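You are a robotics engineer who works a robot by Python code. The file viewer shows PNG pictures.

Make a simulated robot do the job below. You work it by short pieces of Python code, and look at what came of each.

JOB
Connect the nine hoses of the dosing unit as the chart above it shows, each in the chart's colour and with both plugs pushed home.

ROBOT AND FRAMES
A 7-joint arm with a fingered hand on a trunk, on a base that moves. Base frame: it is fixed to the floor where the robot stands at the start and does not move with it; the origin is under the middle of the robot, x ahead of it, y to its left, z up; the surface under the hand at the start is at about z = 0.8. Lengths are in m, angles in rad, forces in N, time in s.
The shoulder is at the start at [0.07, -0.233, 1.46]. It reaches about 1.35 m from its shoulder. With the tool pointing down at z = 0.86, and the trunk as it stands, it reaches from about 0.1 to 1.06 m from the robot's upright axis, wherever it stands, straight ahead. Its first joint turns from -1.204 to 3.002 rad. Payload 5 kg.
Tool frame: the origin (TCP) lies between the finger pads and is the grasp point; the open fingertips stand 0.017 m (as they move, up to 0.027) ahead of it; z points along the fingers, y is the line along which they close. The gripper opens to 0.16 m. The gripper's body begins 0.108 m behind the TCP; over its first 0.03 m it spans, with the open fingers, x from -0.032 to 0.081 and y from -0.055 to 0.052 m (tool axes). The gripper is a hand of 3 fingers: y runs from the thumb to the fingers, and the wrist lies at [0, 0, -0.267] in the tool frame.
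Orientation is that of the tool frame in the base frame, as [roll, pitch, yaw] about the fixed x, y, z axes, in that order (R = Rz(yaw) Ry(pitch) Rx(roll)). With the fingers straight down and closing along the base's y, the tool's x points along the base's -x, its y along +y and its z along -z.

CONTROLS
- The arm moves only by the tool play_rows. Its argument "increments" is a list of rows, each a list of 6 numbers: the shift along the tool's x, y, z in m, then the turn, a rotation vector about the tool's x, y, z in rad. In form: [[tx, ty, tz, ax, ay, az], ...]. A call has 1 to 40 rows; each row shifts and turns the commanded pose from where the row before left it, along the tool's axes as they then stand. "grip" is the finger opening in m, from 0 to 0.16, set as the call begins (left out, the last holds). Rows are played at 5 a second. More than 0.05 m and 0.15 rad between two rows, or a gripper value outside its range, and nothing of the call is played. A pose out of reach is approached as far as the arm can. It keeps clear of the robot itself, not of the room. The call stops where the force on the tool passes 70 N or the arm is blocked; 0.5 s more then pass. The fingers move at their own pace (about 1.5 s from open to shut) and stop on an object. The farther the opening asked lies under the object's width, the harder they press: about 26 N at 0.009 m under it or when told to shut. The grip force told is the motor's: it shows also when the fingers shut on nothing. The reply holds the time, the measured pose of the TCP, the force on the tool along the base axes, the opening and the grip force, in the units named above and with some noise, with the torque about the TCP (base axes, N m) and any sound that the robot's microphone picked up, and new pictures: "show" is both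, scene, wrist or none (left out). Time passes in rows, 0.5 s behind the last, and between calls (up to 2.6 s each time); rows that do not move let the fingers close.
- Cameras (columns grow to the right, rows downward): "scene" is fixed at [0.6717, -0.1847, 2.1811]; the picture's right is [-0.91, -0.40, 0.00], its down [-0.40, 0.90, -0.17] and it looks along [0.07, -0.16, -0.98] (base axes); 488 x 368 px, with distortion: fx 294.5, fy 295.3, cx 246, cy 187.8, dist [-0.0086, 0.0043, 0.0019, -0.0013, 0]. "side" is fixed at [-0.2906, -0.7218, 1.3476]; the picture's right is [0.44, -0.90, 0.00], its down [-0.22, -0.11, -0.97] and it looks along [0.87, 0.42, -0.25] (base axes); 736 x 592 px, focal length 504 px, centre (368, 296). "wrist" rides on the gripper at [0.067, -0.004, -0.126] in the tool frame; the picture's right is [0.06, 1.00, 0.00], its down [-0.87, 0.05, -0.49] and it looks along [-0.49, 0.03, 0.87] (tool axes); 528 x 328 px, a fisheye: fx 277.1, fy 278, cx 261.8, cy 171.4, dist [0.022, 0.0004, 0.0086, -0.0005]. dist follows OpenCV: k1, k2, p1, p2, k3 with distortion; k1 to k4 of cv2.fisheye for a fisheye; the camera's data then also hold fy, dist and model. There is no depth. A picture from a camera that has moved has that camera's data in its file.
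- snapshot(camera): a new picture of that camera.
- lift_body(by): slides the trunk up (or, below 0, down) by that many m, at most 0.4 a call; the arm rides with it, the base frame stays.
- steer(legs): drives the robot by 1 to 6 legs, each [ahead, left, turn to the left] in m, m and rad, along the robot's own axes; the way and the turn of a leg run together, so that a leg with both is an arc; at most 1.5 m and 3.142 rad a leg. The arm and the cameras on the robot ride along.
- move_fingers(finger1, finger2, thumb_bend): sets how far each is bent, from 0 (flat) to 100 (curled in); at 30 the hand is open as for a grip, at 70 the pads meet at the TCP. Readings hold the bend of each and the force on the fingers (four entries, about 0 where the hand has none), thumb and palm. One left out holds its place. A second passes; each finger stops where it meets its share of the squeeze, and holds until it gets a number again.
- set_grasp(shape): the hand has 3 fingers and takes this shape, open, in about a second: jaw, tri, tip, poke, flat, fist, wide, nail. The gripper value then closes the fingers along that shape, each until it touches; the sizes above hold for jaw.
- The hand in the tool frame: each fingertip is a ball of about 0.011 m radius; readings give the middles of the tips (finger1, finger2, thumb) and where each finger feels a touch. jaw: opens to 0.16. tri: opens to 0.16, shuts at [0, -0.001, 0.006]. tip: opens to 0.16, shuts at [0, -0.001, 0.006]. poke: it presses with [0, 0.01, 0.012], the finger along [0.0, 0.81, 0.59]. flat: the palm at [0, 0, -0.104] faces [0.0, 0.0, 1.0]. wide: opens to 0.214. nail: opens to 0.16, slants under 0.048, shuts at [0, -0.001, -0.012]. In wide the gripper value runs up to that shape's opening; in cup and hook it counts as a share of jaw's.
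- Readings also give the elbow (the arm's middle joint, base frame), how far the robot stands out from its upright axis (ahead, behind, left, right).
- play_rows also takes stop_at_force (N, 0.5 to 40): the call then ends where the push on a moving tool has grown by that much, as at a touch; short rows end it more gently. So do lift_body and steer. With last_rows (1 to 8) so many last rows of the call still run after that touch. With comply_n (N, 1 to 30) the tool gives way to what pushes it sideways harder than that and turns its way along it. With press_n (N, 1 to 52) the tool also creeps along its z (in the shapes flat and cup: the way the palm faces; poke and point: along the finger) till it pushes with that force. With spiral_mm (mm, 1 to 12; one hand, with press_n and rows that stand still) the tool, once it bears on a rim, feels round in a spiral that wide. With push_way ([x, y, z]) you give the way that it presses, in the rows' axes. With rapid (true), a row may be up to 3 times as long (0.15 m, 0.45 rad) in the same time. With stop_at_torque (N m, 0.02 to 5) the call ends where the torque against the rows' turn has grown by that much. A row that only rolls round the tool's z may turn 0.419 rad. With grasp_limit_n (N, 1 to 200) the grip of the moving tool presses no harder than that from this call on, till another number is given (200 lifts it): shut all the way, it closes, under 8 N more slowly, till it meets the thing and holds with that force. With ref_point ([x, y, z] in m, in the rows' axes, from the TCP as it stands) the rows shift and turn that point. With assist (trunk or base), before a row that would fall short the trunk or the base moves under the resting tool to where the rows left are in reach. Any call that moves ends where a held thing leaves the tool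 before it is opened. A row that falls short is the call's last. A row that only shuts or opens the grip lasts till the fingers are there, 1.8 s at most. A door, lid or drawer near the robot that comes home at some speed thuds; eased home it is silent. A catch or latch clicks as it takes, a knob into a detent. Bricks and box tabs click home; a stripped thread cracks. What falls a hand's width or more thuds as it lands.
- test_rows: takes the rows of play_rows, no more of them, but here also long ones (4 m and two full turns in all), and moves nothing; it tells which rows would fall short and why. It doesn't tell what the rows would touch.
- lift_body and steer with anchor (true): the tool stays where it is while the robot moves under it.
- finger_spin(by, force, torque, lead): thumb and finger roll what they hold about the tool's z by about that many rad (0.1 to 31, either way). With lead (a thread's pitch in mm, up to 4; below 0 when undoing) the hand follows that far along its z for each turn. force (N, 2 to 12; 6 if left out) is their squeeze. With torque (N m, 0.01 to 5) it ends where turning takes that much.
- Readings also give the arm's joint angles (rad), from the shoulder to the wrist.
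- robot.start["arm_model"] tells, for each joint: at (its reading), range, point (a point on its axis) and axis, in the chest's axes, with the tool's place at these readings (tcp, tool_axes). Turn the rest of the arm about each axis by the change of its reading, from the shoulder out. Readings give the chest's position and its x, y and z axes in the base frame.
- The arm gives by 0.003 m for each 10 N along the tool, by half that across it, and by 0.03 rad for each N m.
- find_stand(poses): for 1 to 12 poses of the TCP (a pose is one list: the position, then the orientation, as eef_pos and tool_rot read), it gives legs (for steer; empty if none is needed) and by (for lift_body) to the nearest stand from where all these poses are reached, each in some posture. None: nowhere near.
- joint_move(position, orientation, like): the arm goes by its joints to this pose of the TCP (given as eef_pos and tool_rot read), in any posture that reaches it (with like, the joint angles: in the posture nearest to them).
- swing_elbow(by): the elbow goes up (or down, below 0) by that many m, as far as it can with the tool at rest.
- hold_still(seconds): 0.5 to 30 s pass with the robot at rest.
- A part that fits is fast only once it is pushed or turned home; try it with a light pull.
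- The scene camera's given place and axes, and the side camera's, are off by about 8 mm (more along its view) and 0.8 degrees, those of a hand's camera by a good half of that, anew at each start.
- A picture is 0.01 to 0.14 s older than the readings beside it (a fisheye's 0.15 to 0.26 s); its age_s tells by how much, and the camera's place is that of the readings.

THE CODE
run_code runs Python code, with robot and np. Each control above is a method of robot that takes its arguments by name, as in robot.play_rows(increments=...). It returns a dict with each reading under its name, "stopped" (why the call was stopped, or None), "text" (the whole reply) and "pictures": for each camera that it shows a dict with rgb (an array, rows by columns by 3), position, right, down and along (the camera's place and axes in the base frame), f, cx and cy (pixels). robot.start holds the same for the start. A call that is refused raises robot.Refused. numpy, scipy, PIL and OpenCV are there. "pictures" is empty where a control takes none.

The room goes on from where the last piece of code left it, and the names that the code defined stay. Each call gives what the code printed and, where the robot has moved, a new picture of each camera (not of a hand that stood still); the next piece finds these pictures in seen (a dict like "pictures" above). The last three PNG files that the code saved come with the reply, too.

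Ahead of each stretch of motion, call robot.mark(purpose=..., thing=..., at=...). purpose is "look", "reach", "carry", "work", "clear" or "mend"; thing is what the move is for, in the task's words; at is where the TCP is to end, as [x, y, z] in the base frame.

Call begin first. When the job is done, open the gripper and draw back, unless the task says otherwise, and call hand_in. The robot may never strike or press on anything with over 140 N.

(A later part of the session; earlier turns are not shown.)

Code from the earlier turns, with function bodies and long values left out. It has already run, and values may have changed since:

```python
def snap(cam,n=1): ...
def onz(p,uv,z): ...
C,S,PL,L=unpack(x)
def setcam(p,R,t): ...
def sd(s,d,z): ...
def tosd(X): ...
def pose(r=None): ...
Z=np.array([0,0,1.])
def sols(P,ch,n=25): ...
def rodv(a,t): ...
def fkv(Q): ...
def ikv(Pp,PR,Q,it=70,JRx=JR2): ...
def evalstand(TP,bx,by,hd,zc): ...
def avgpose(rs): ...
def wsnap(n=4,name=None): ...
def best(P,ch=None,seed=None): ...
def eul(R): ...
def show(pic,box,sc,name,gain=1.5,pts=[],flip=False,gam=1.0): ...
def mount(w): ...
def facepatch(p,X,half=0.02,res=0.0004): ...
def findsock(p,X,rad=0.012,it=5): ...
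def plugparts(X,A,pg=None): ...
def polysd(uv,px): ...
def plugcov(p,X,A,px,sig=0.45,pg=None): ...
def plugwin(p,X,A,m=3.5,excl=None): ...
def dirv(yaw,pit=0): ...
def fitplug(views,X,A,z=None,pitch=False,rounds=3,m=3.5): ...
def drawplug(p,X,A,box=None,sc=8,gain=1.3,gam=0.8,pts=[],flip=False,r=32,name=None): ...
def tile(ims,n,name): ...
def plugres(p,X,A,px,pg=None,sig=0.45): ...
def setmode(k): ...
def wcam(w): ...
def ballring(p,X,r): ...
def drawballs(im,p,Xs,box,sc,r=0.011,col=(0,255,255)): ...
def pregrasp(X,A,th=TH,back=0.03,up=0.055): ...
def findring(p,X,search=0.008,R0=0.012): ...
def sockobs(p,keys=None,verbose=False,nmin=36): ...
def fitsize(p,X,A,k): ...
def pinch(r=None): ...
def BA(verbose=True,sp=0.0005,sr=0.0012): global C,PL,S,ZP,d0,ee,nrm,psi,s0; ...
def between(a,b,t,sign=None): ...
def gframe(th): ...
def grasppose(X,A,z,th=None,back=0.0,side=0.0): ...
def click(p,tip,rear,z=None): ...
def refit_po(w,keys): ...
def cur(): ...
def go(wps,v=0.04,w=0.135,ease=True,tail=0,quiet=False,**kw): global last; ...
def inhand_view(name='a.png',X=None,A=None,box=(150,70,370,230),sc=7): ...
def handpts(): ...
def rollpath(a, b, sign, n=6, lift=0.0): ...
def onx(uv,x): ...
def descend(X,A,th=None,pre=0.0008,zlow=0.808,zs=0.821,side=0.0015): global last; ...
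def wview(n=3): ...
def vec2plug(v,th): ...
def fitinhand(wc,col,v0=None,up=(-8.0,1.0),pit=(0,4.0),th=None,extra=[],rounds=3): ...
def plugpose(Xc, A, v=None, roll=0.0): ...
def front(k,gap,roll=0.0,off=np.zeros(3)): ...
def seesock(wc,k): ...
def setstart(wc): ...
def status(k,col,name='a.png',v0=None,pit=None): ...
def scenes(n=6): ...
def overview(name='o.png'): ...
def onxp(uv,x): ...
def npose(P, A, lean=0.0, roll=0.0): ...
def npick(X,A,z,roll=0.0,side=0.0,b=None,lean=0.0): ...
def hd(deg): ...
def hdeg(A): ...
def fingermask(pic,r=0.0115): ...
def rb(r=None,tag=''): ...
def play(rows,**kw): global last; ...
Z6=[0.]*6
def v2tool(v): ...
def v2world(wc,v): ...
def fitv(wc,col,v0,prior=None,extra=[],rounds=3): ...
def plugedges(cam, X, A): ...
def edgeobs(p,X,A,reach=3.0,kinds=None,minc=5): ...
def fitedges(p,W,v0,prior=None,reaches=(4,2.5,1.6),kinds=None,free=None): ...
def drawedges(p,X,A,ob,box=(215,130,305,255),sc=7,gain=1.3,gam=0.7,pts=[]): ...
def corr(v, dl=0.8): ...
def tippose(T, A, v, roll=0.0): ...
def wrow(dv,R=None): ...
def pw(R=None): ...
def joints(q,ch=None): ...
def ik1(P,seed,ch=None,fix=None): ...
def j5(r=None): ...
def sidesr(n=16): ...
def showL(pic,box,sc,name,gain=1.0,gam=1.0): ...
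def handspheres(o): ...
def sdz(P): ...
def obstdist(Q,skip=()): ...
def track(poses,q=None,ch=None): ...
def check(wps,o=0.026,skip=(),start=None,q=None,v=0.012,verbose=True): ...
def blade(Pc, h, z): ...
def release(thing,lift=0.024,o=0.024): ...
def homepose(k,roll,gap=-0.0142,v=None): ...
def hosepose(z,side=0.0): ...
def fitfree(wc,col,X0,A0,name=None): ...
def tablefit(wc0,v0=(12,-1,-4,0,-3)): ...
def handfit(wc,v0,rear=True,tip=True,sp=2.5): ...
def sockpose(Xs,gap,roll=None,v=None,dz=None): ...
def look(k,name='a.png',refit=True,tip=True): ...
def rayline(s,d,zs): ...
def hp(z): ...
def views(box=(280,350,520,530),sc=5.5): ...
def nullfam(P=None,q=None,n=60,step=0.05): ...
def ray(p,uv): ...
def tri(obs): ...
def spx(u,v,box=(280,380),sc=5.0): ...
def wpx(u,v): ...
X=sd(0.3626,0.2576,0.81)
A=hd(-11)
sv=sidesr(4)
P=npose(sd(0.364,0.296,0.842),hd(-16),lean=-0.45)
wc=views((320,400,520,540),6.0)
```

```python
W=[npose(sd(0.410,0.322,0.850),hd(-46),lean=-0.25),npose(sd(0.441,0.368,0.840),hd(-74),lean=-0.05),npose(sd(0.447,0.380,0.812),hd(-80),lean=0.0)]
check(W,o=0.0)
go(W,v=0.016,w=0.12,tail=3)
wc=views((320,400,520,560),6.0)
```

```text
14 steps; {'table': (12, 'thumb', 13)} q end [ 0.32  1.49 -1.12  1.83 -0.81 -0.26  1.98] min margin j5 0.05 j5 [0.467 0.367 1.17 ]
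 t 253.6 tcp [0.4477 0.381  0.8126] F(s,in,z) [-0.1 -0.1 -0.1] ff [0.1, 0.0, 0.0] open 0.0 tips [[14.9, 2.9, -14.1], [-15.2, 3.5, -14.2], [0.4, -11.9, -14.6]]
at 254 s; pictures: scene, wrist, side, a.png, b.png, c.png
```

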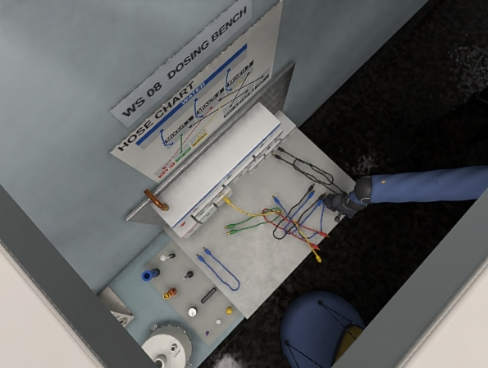

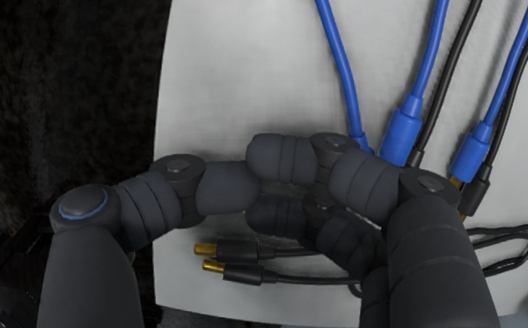

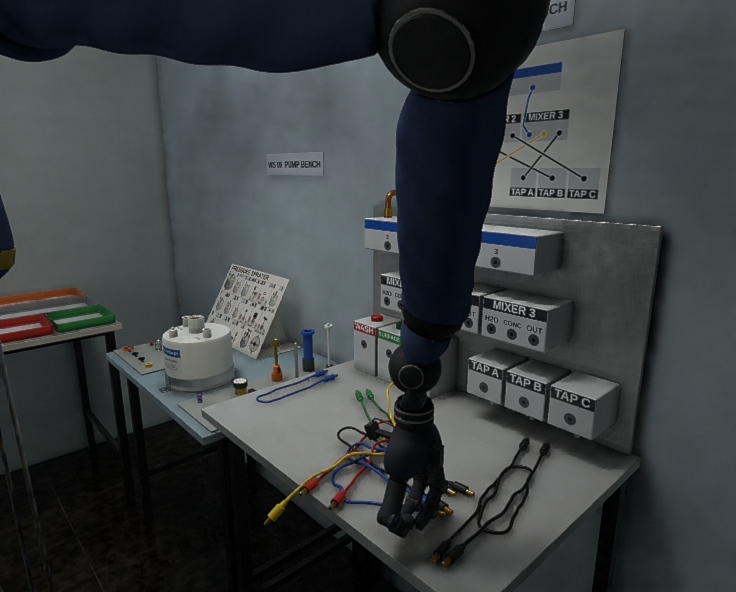

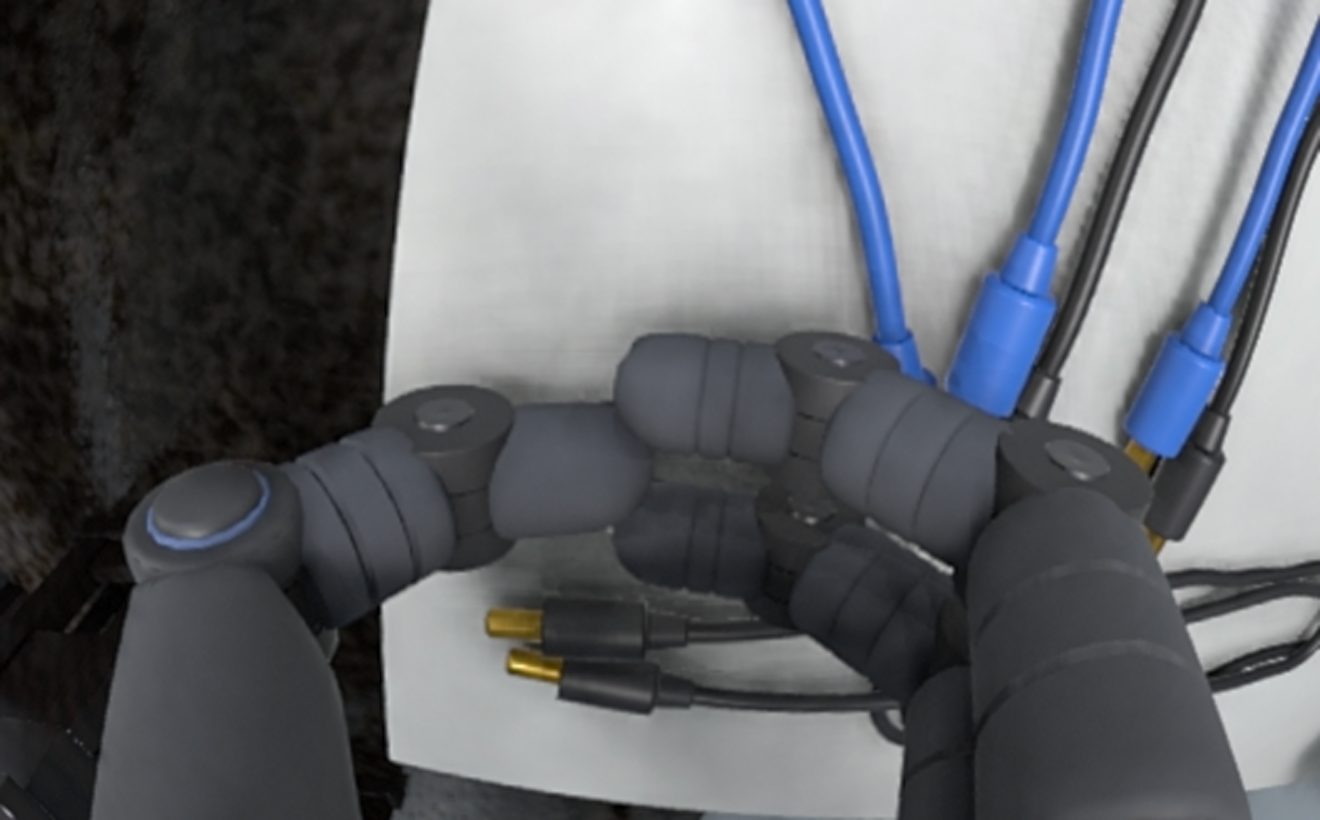

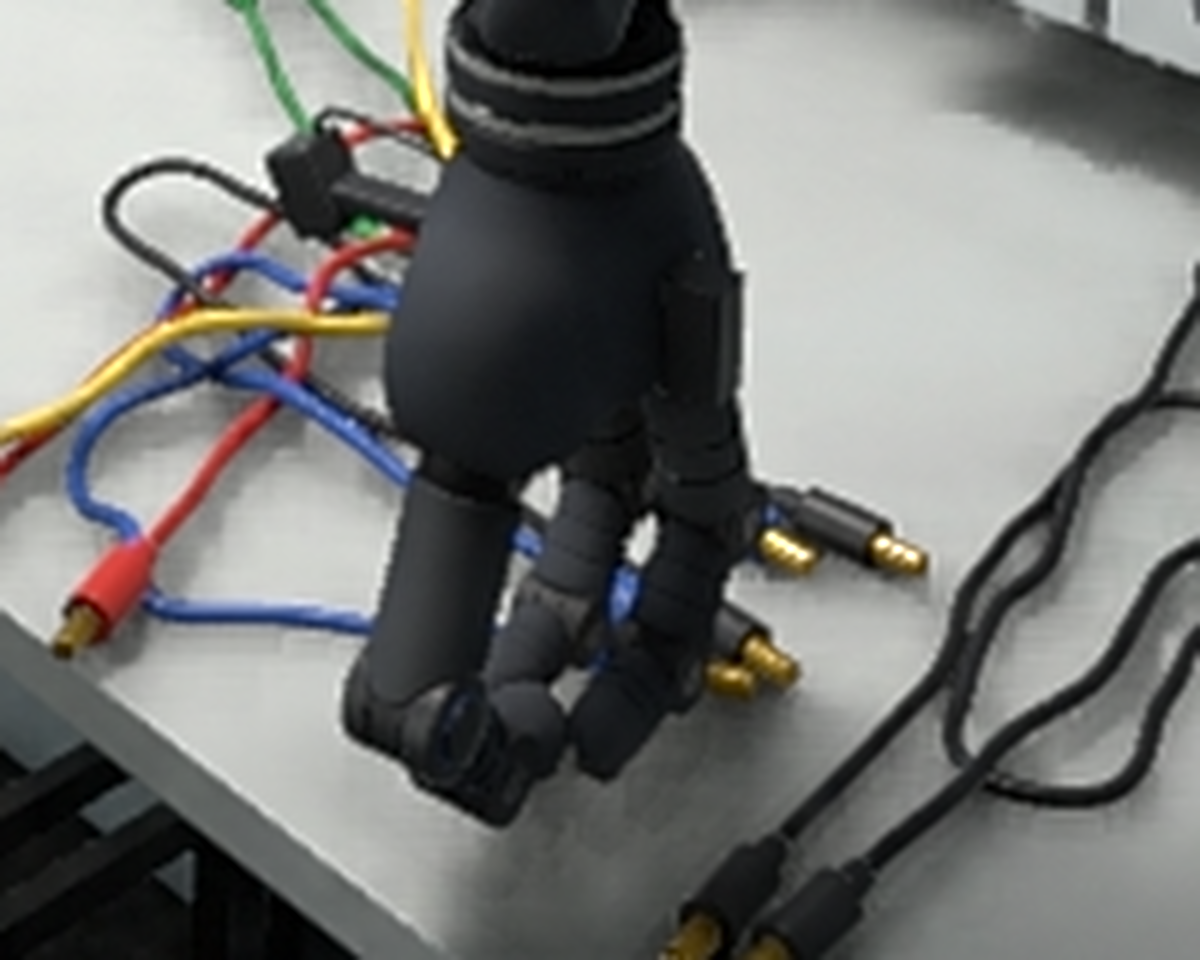

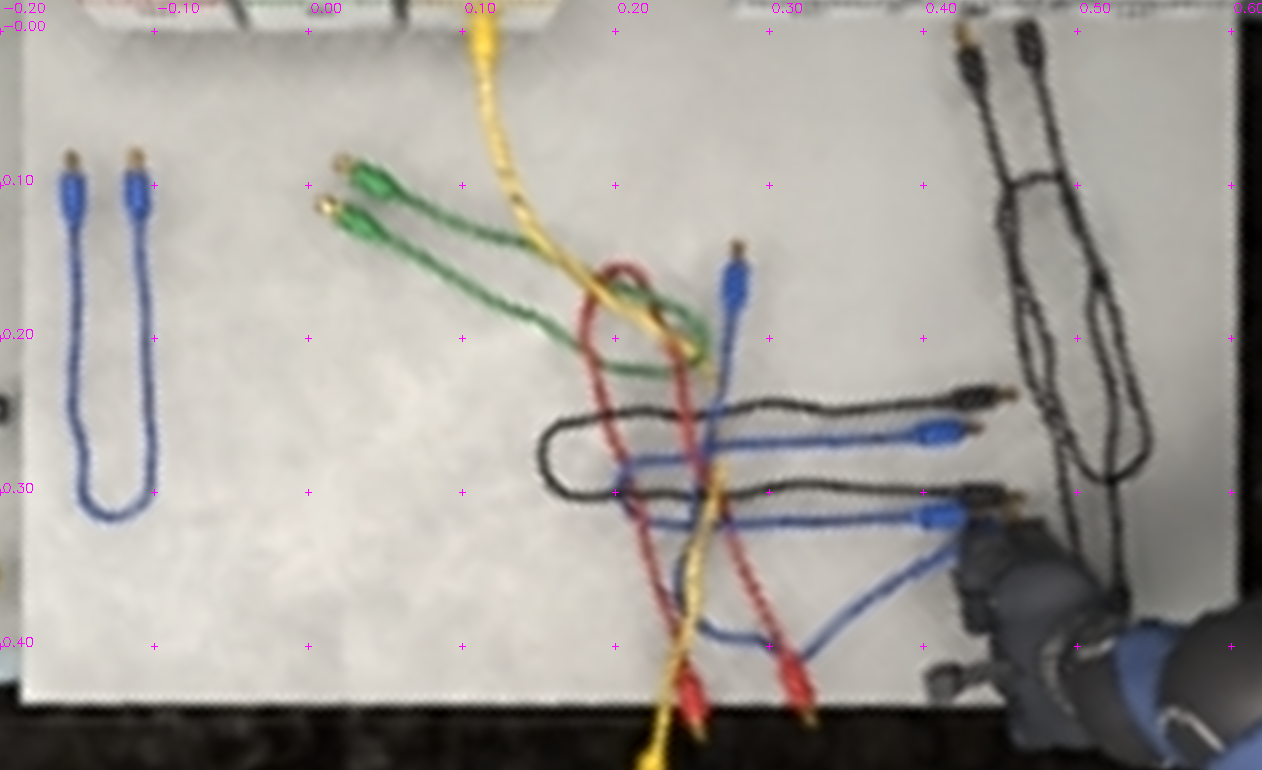

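```python
sv=sidesr(8); scv=setcam(snap('scene',10),*C['scene'])
showL(sv,(250,440,370,540),10,'b.png',1.5,0.85); showL(scv,(280,215,340,270),18,'c.png',1.3,1.0)
```

```text
at 254 s; pictures: b.png, c.png
```

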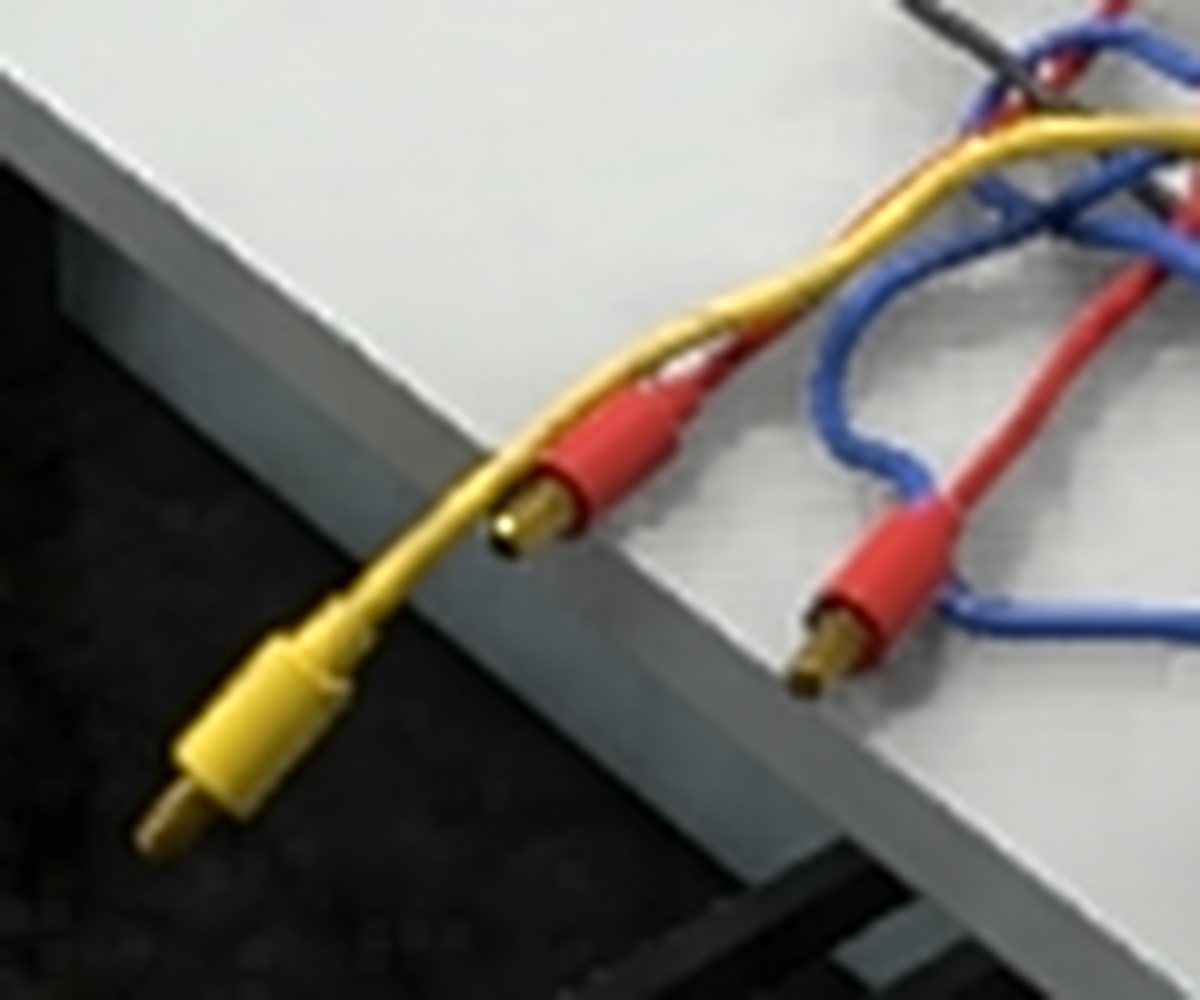

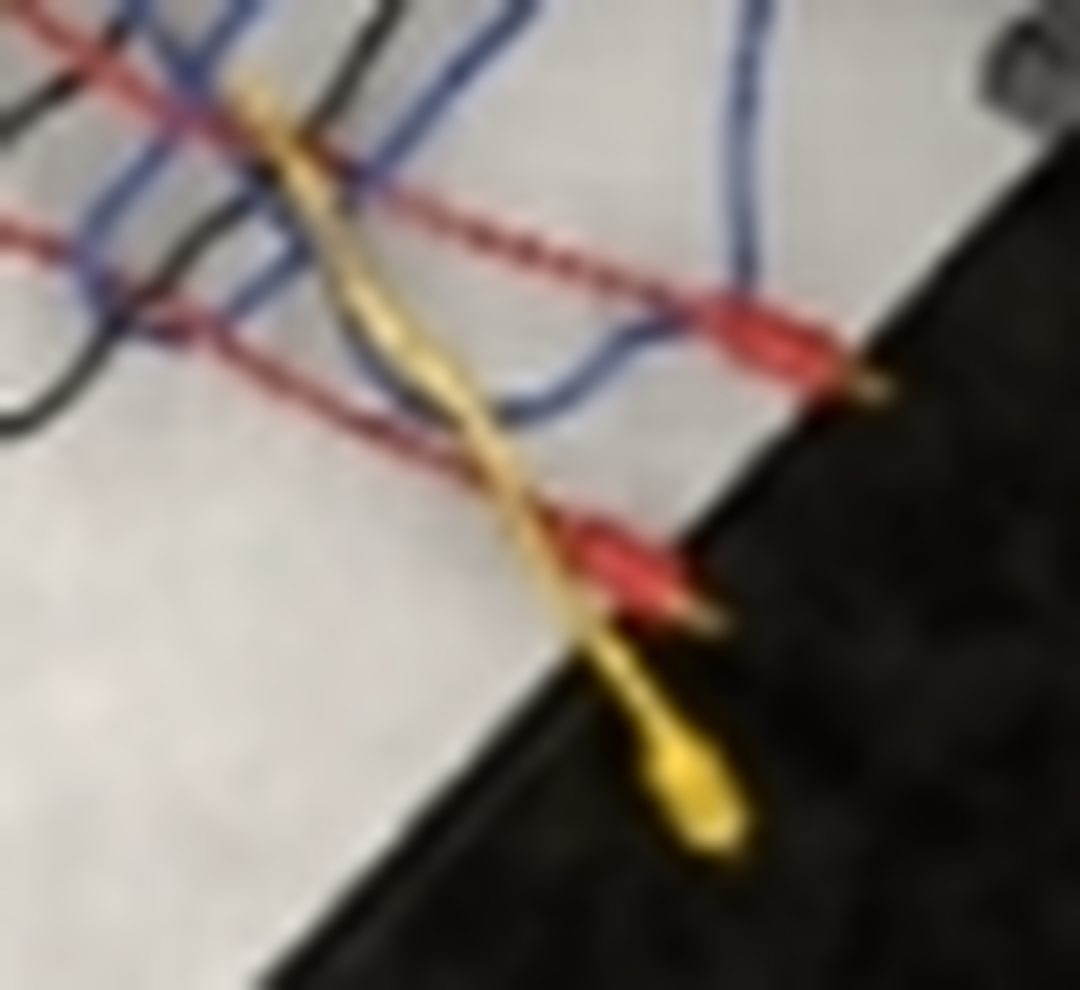

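```python
def zp(u,v,box,sc): return (box[0]+(u+0.5)/sc-0.5,box[1]+(v+0.5)/sc-0.5)
for nm,s_,c_ in [('Y2 body',(265,725),(700,800)),('Y2 relief end',(355,610),(655,730)),('Y2 hose',(480,490),(590,630)),('R1 body',(612,458),(630,575)),('R1 tip',(508,530),(718,620)),('R2 body',(880,580),(790,350))]:
    X,e=tri([(sv,zp(*s_,(250,440),10)),(scv,zp(*c_,(280,215),18))]); print(nm,tosd(X).round(4),e)
```

```text
Y2 body [0.2269 0.4926 0.7697] [array([-1.2, -0. ]), array([-0.1, -0.4])]
Y2 relief end [0.2285 0.4716 0.7835] [array([0.2, 0. ]), array([0. , 0.1])]
Y2 hose [0.2316 0.4429 0.7961] [array([ 1.8, -0. ]), array([0.1, 0.7])]
R1 body [0.2505 0.434  0.8082] [array([-1.4, -0. ]), array([-0.1, -0.5])]
R1 tip [0.2569 0.4587 0.8086] [array([-0.3, -0. ]), array([-0. , -0.1])]
R2 body [0.3181 0.425  0.815 ] [array([-0.4,  0. ]), array([-0. , -0.2])]
at 254 s; pictures: none, as the robot has not moved
```

```python
Xy=sd(0.2285,0.4716,0.7835); Py=npose(Xy,hd(-5),lean=0.55); Ph=(Xy-Py[1][:,2]*0.035,Py[1])
W=[npose(sd(0.43,0.395,0.865),hd(-72),lean=0.05),npose(sd(0.30,0.48,0.865),hd(-22),lean=0.42),Ph]
check(W,o=0.022)
robot.mark(purpose='reach',thing='yellow hose end',at=[float(v) for v in Xy])
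go(W,v=0.035,tail=3,grip=0.022)
wc=wview(); show(wc,(100,0,428,250),4,'a.png',1.2,gam=0.8); sv=sidesr(4); showL(sv,(220,420,380,560),7,'b.png',1.5,0.85)
```

```text
26 steps; {'table': (5, 'rearf', 25)} q end [ 0.18  1.24 -1.49  2.23  0.65 -1.15 -0.17] min margin j4 0.21 j5 [0.296 0.669 1.066]
 t 257.4 tcp [0.2273 0.4901 0.8124] F(s,in,z) [0.  0.5 0.2] ff [0.0, 0.0, 0.0] open 0.0202 tips [[15.0, 21.0, -11.7], [-14.7, 20.1, -10.7], [0.0, -22.8, -13.5]]
at 257 s; pictures: scene, wrist, side, a.png, b.png
```

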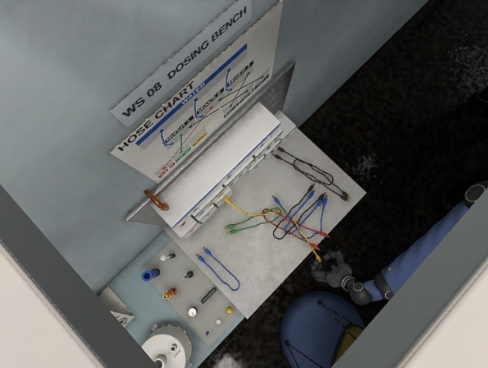

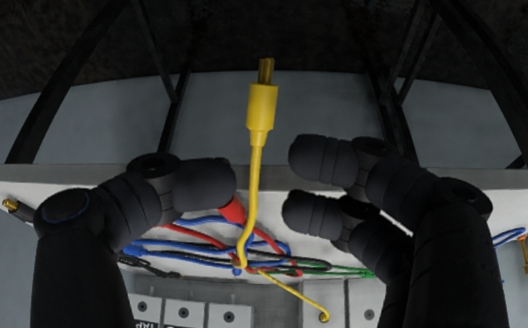

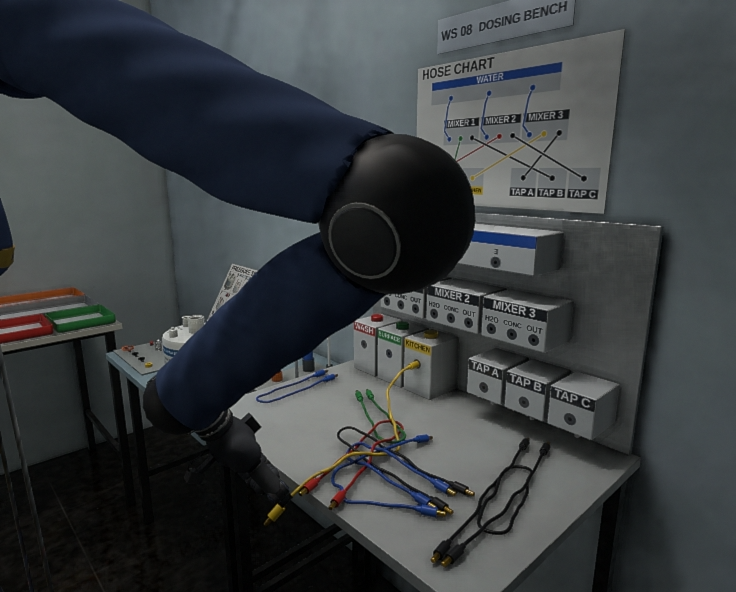

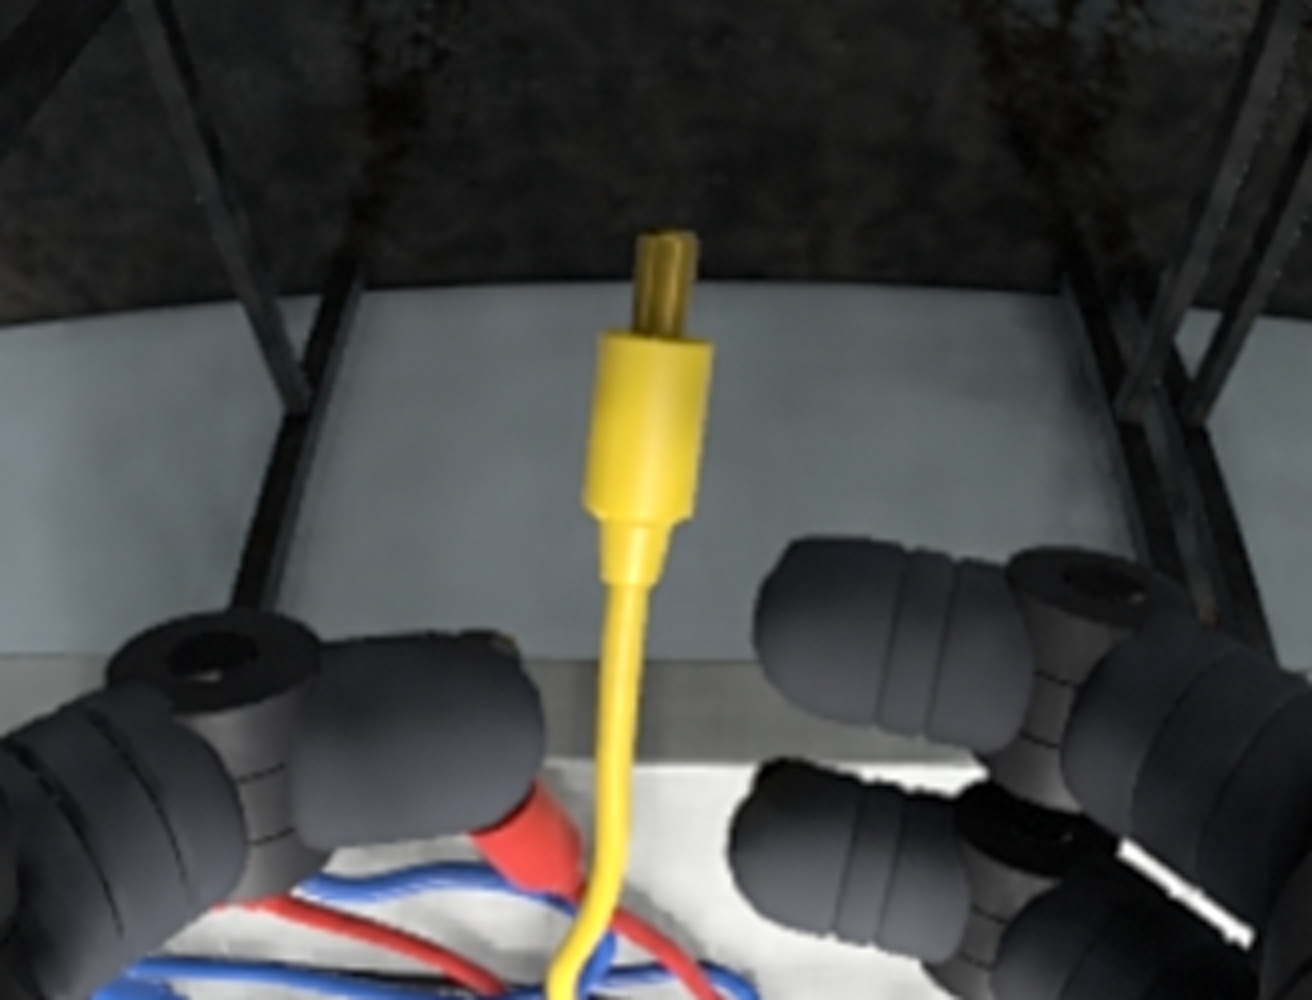

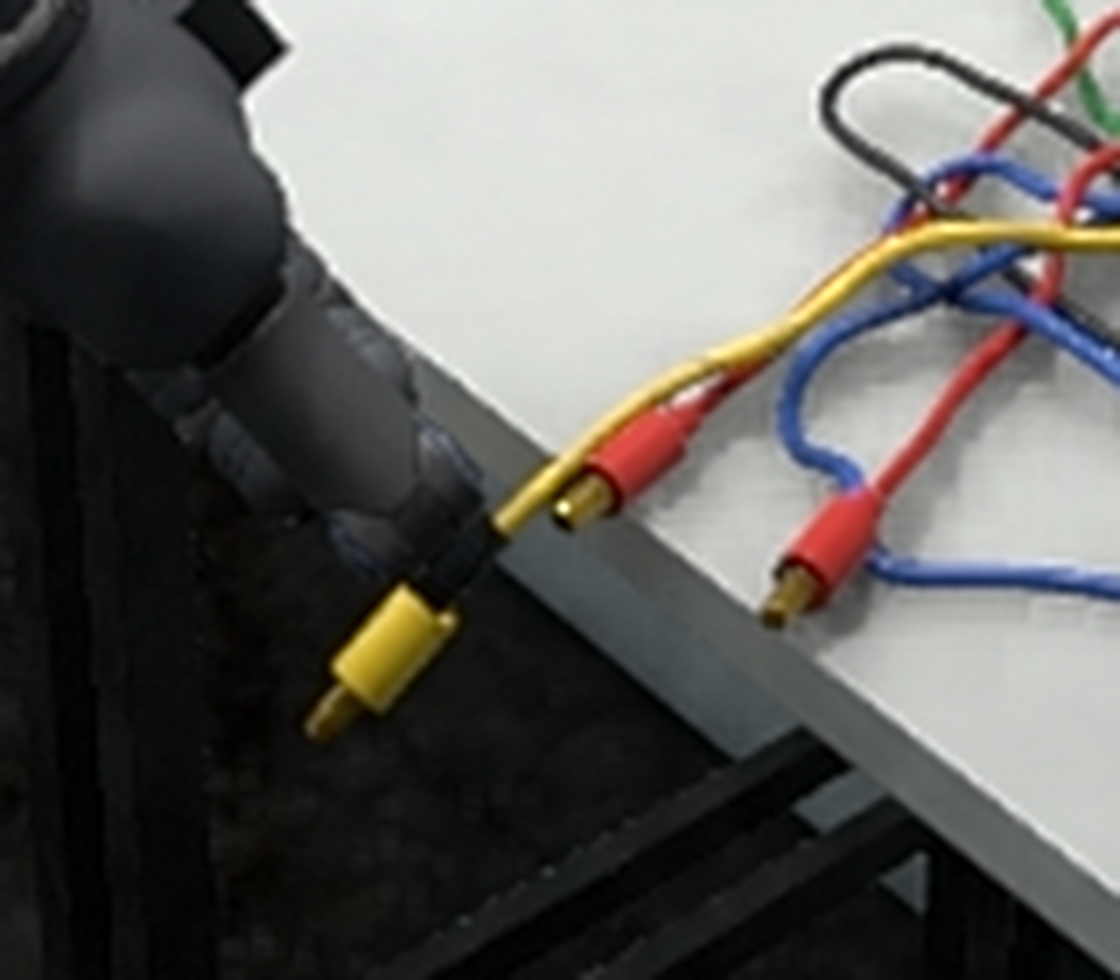

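```python
sv0=sidesr(4)
pts={}
for nm,w_,s_ in [('body',(648,428),(265,725)),('relief',(628,585),(355,610)),('tip',(668,232),(150,845))]:
    X,e=tri([(wc,zp(*w_,(100,0),4)),(sv0,zp(*s_,(250,440),10))]); pts[nm]=X; print(nm,tosd(X).round(4),e,'tool',(wc['tool'][1].T@(X-wc['tool'][0])*1000).round(1))
print('edge',tosd(onz(wc,zp(700,765,(100,0),4),0.8005)))
```

```text
body [0.2277 0.4903 0.7698] [array([-0.3, -1.2]), array([ 0.2, -0.4])] tool [22.9  0.1 36.8]
relief [0.2307 0.4732 0.7859] [array([-0.2, -0.6]), array([ 0.1, -0.2])] tool [-0.3 -1.5 32.1]
tip [0.2244 0.5128 0.7543] [array([0. , 0.1]), array([-0.,  0.])] tool [50.3  1.4 38.3]
edge [0.2198 0.4414 0.8005]
at 257 s; pictures: none, as the robot has not moved
```

```python
setstart(wc); pt,Rt=wc['tool']; P=(pt+Rt@np.array([-0.005,-0.0015,0.039]),Rt)
go([P],v=0.015,tail=1,stop_at_force=5)
play([Z6]*1,grip=0.0,grasp_limit_n=8); play([Z6]*2)
wc=wview(); show(wc,(100,0,428,250),4,'a.png',1.2,gam=0.8)
```

```text
t 259.5 tcp [0.23   0.4651 0.7825] F(s,in,z) [-0.5  0.1  0.1] ff [0.0, 0.0, 0.1] open 0.0202 tips [[15.0, 21.0, -11.7], [-14.7, 20.1, -10.7], [0.0, -22.8, -13.5]]
 t 260.8 tcp [0.2299 0.4651 0.7826] F(s,in,z) [-0.4 -0.1 -0.2] ff [0.9, 0.0, 0.1] open 0.0002 tips [[15.0, 12.5, -11.1], [-15.1, 6.6, -9.9], [-0.3, -16.8, -12.1]]
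  > touch: [[0.0186, 0.0055, -0.0052], -, -]
 t 261.6 tcp [0.2299 0.4651 0.7825] F(s,in,z) [ 0.1 -0.  -0.3] ff [2.5, 0.0, 1.0] open 0.0002 tips [[14.4, 12.2, -11.3], [-15.0, 7.7, -11.5], [-0.5, -14.1, -11.4]]
  > touch: [[0.0188, 0.0041, -0.0057], -, [0.0059, -0.0058, -0.0068]]
at 262 s; pictures: scene, wrist, side, a.png
```

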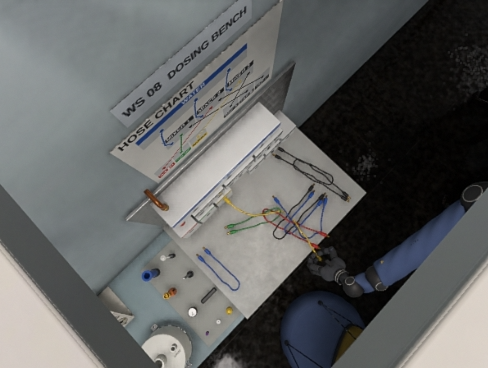

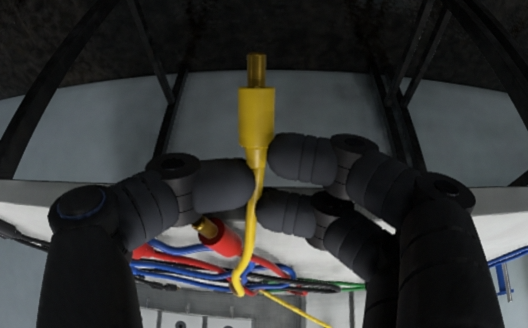

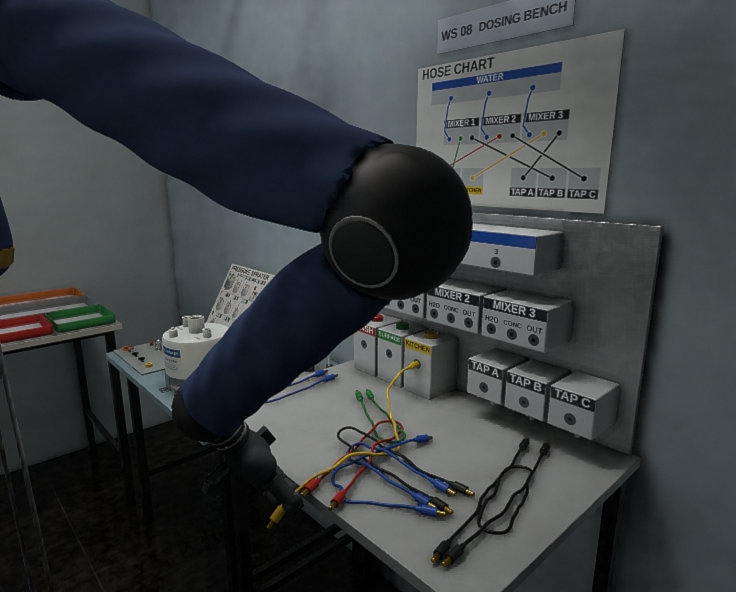

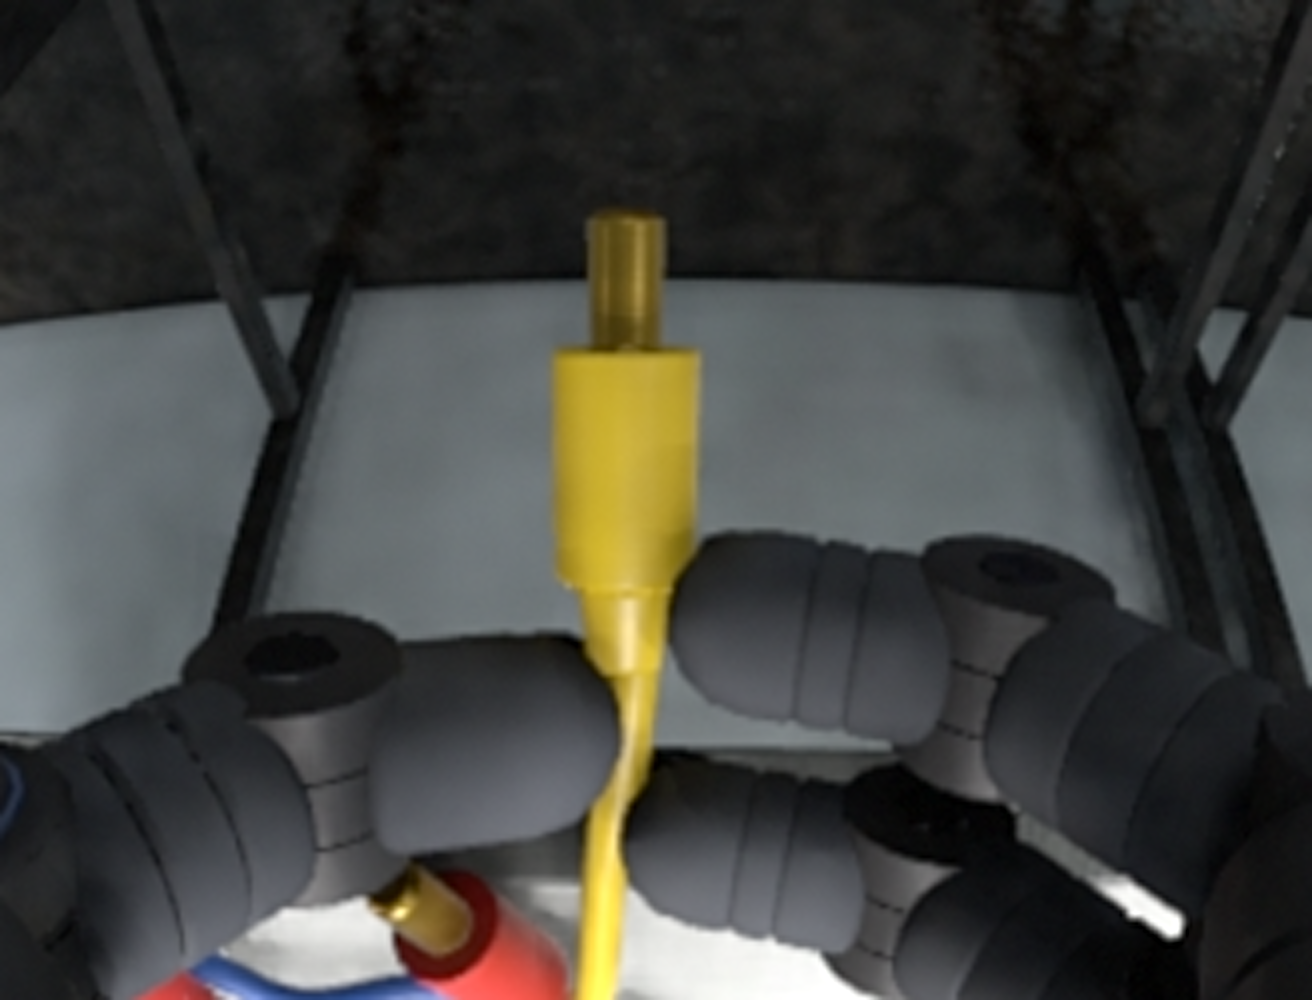

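```python
def arc(c,items,off=-180):
    out=[]
    for a,r,z,ln,*h in items:
        P=sd(c[0],c[1],z)+hd(a)*r; out.append(npose(P,hd(h[0] if h else a+off),lean=ln))
    return out
W=arc((0.267,0.28),[(171,0.19,0.825,0.30),(186,0.18,0.88,0.05),(228,0.178,0.893,-0.05),(264,0.183,0.872,0.0)])
check(W[1:],o=0.0,start=W[0])
robot.mark(purpose='carry',thing='yellow hose end (swing it off the others)',at=[float(v) for v in sd(0.452,0.283,0.825)])
play([Z6],grasp_limit_n=10)
go(W,v=0.025,w=0.13,tail=3)
wc=views((320,400,520,560),6.0)
```

```text
27 steps; {} q end [ 0.45  1.46 -1.04  1.73 -1.01 -0.19 -0.91] min margin j4 0.30 j5 [0.464 0.29  1.231]
 t 262.0 tcp [0.2299 0.4651 0.7825] F(s,in,z) [-0.   0.5 -0.1] ff [2.6, 0.0, 1.3] open 0.0002 tips [[14.9, 12.0, -12.4], [-15.0, 7.7, -11.5], [0.1, -12.3, -12.2]]
  > touch: [[0.0178, 0.0043, -0.0051], -, [0.0062, -0.0059, -0.0069]]
 t 266.7 tcp [0.4497 0.299  0.8733] F(s,in,z) [ 0.4 -0.2 -0.2] ff [3.8, 0.0, 2.8] open 0.0002 tips [[15.4, 11.1, -12.6], [-15.0, 7.7, -11.5], [0.5, -11.5, -13.6]]
  > touch: [[0.0169, 0.0046, -0.0038], -, [0.0061, -0.0051, -0.0069]]
at 267 s; pictures: scene, wrist, side, a.png, b.png, c.png
```

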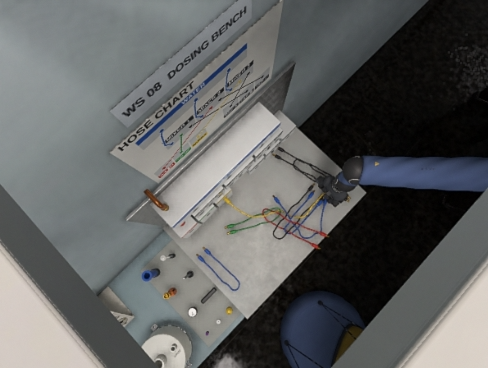

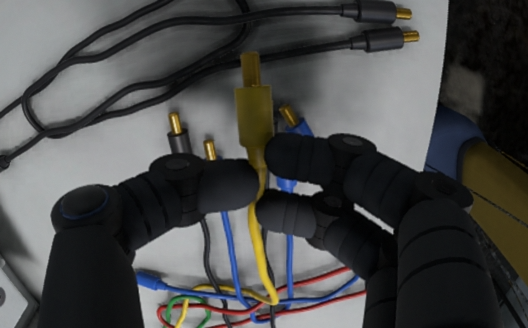

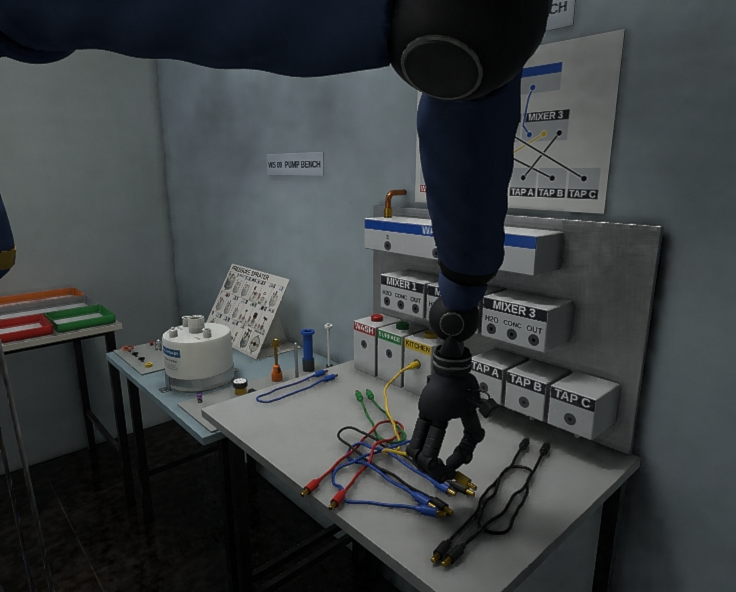

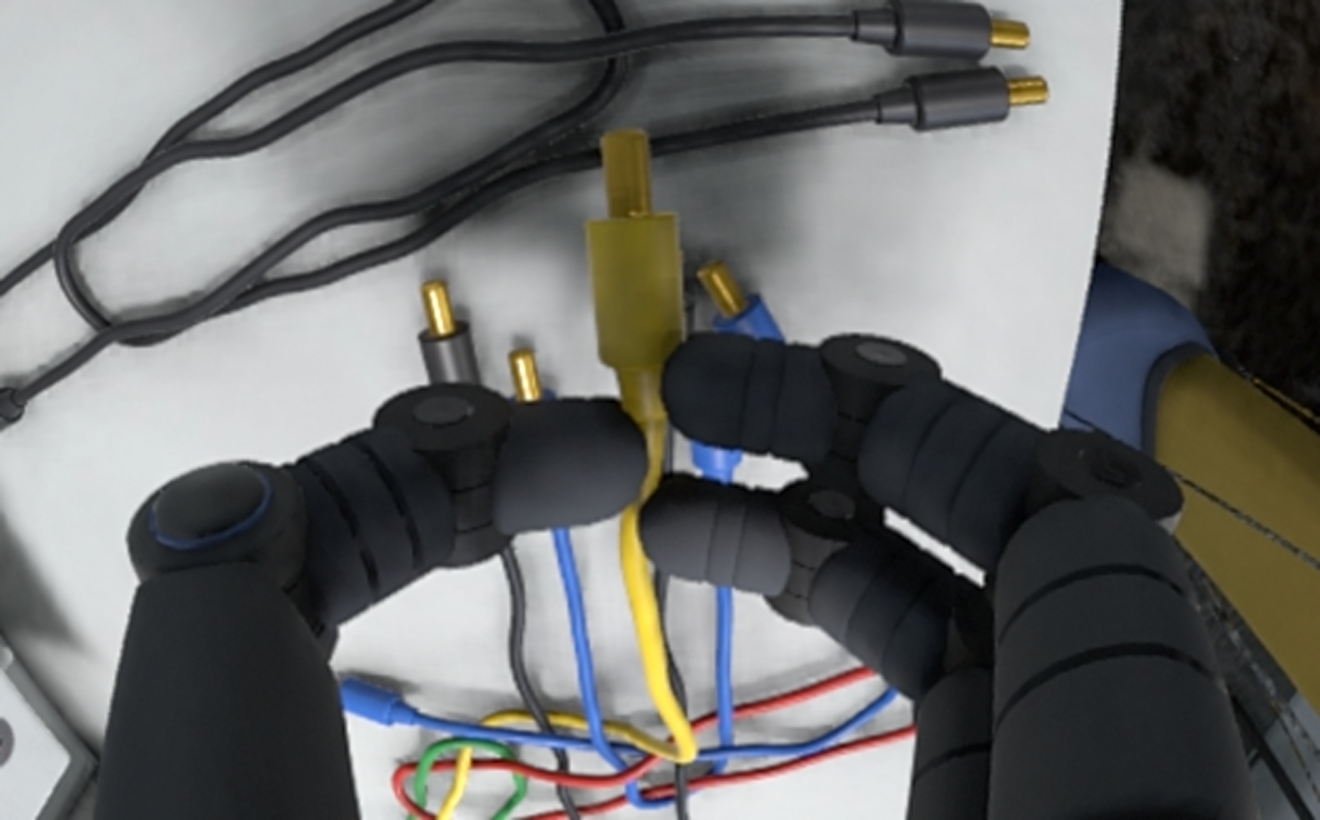

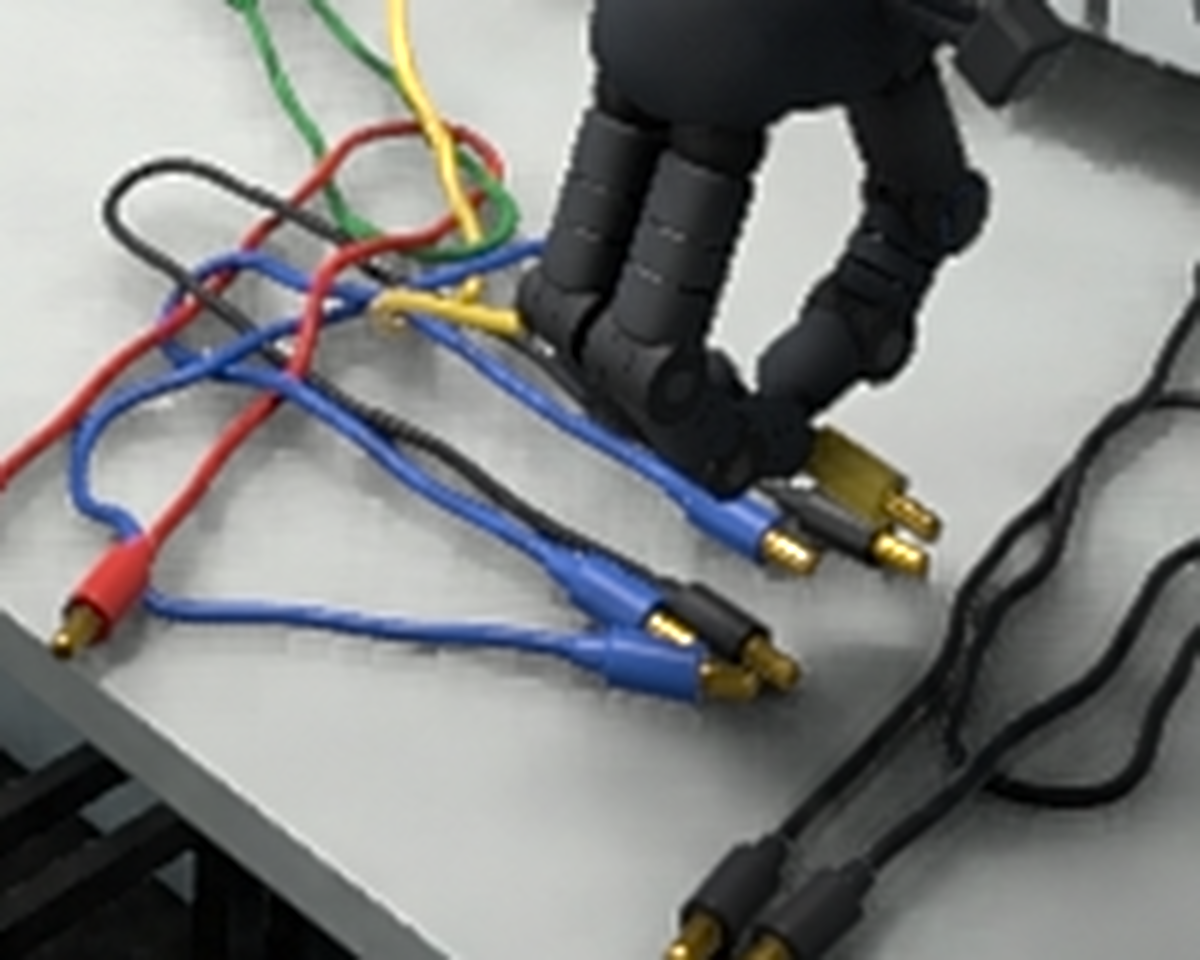

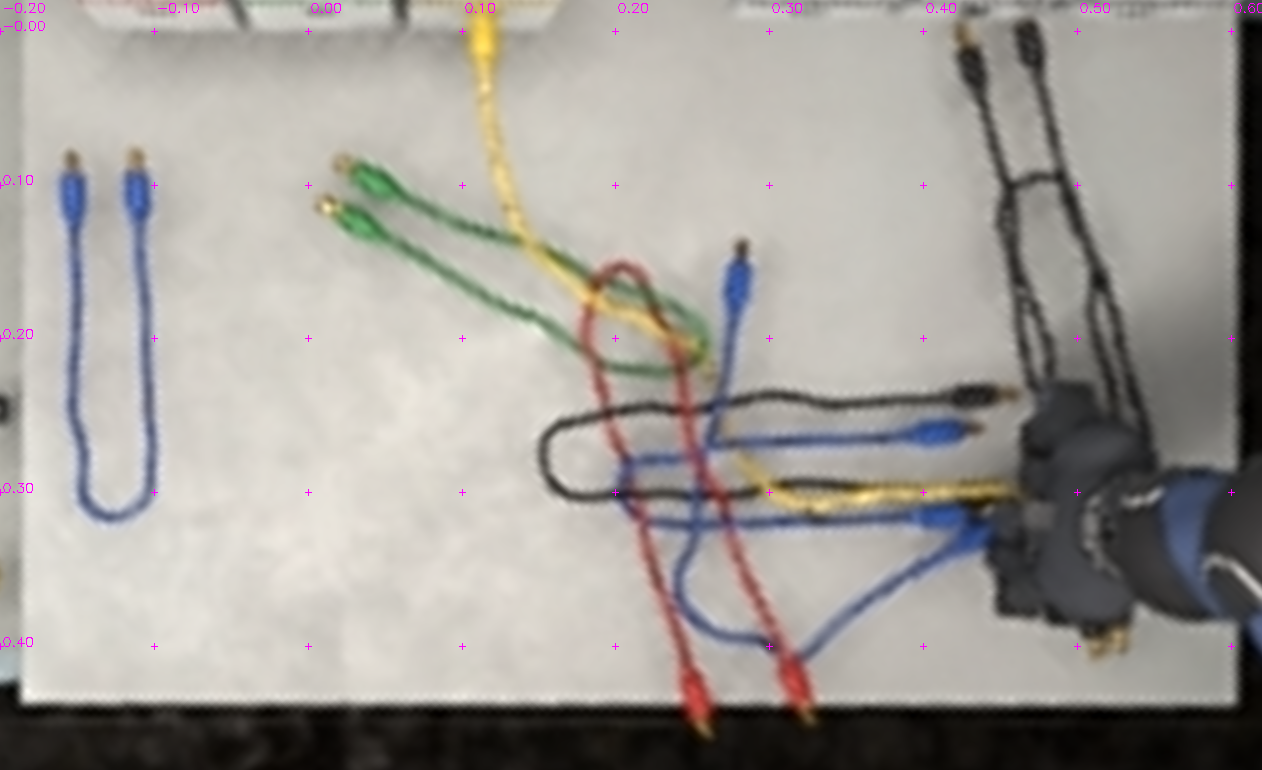

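```python
P=npose(sd(0.468,0.274,0.828),hd(97),lean=0.0)
go([npose(sd(0.463,0.280,0.85),hd(94)),P],v=0.015,w=0.13,tail=3)
wc=views((320,400,520,560),6.0)
```

```text
t 268.6 tcp [0.4672 0.2733 0.8252] F(s,in,z) [ 0.  -0.3 -0.4] ff [3.8, 0.0, 2.9] open 0.0002 tips [[15.4, 11.1, -12.6], [-15.0, 7.7, -11.5], [0.5, -11.5, -13.6]]
  > touch: [[0.0182, 0.0047, -0.0041], -, [0.0061, -0.0056, -0.0068]]
at 269 s; pictures: scene, wrist, side, a.png, b.png, c.png
```

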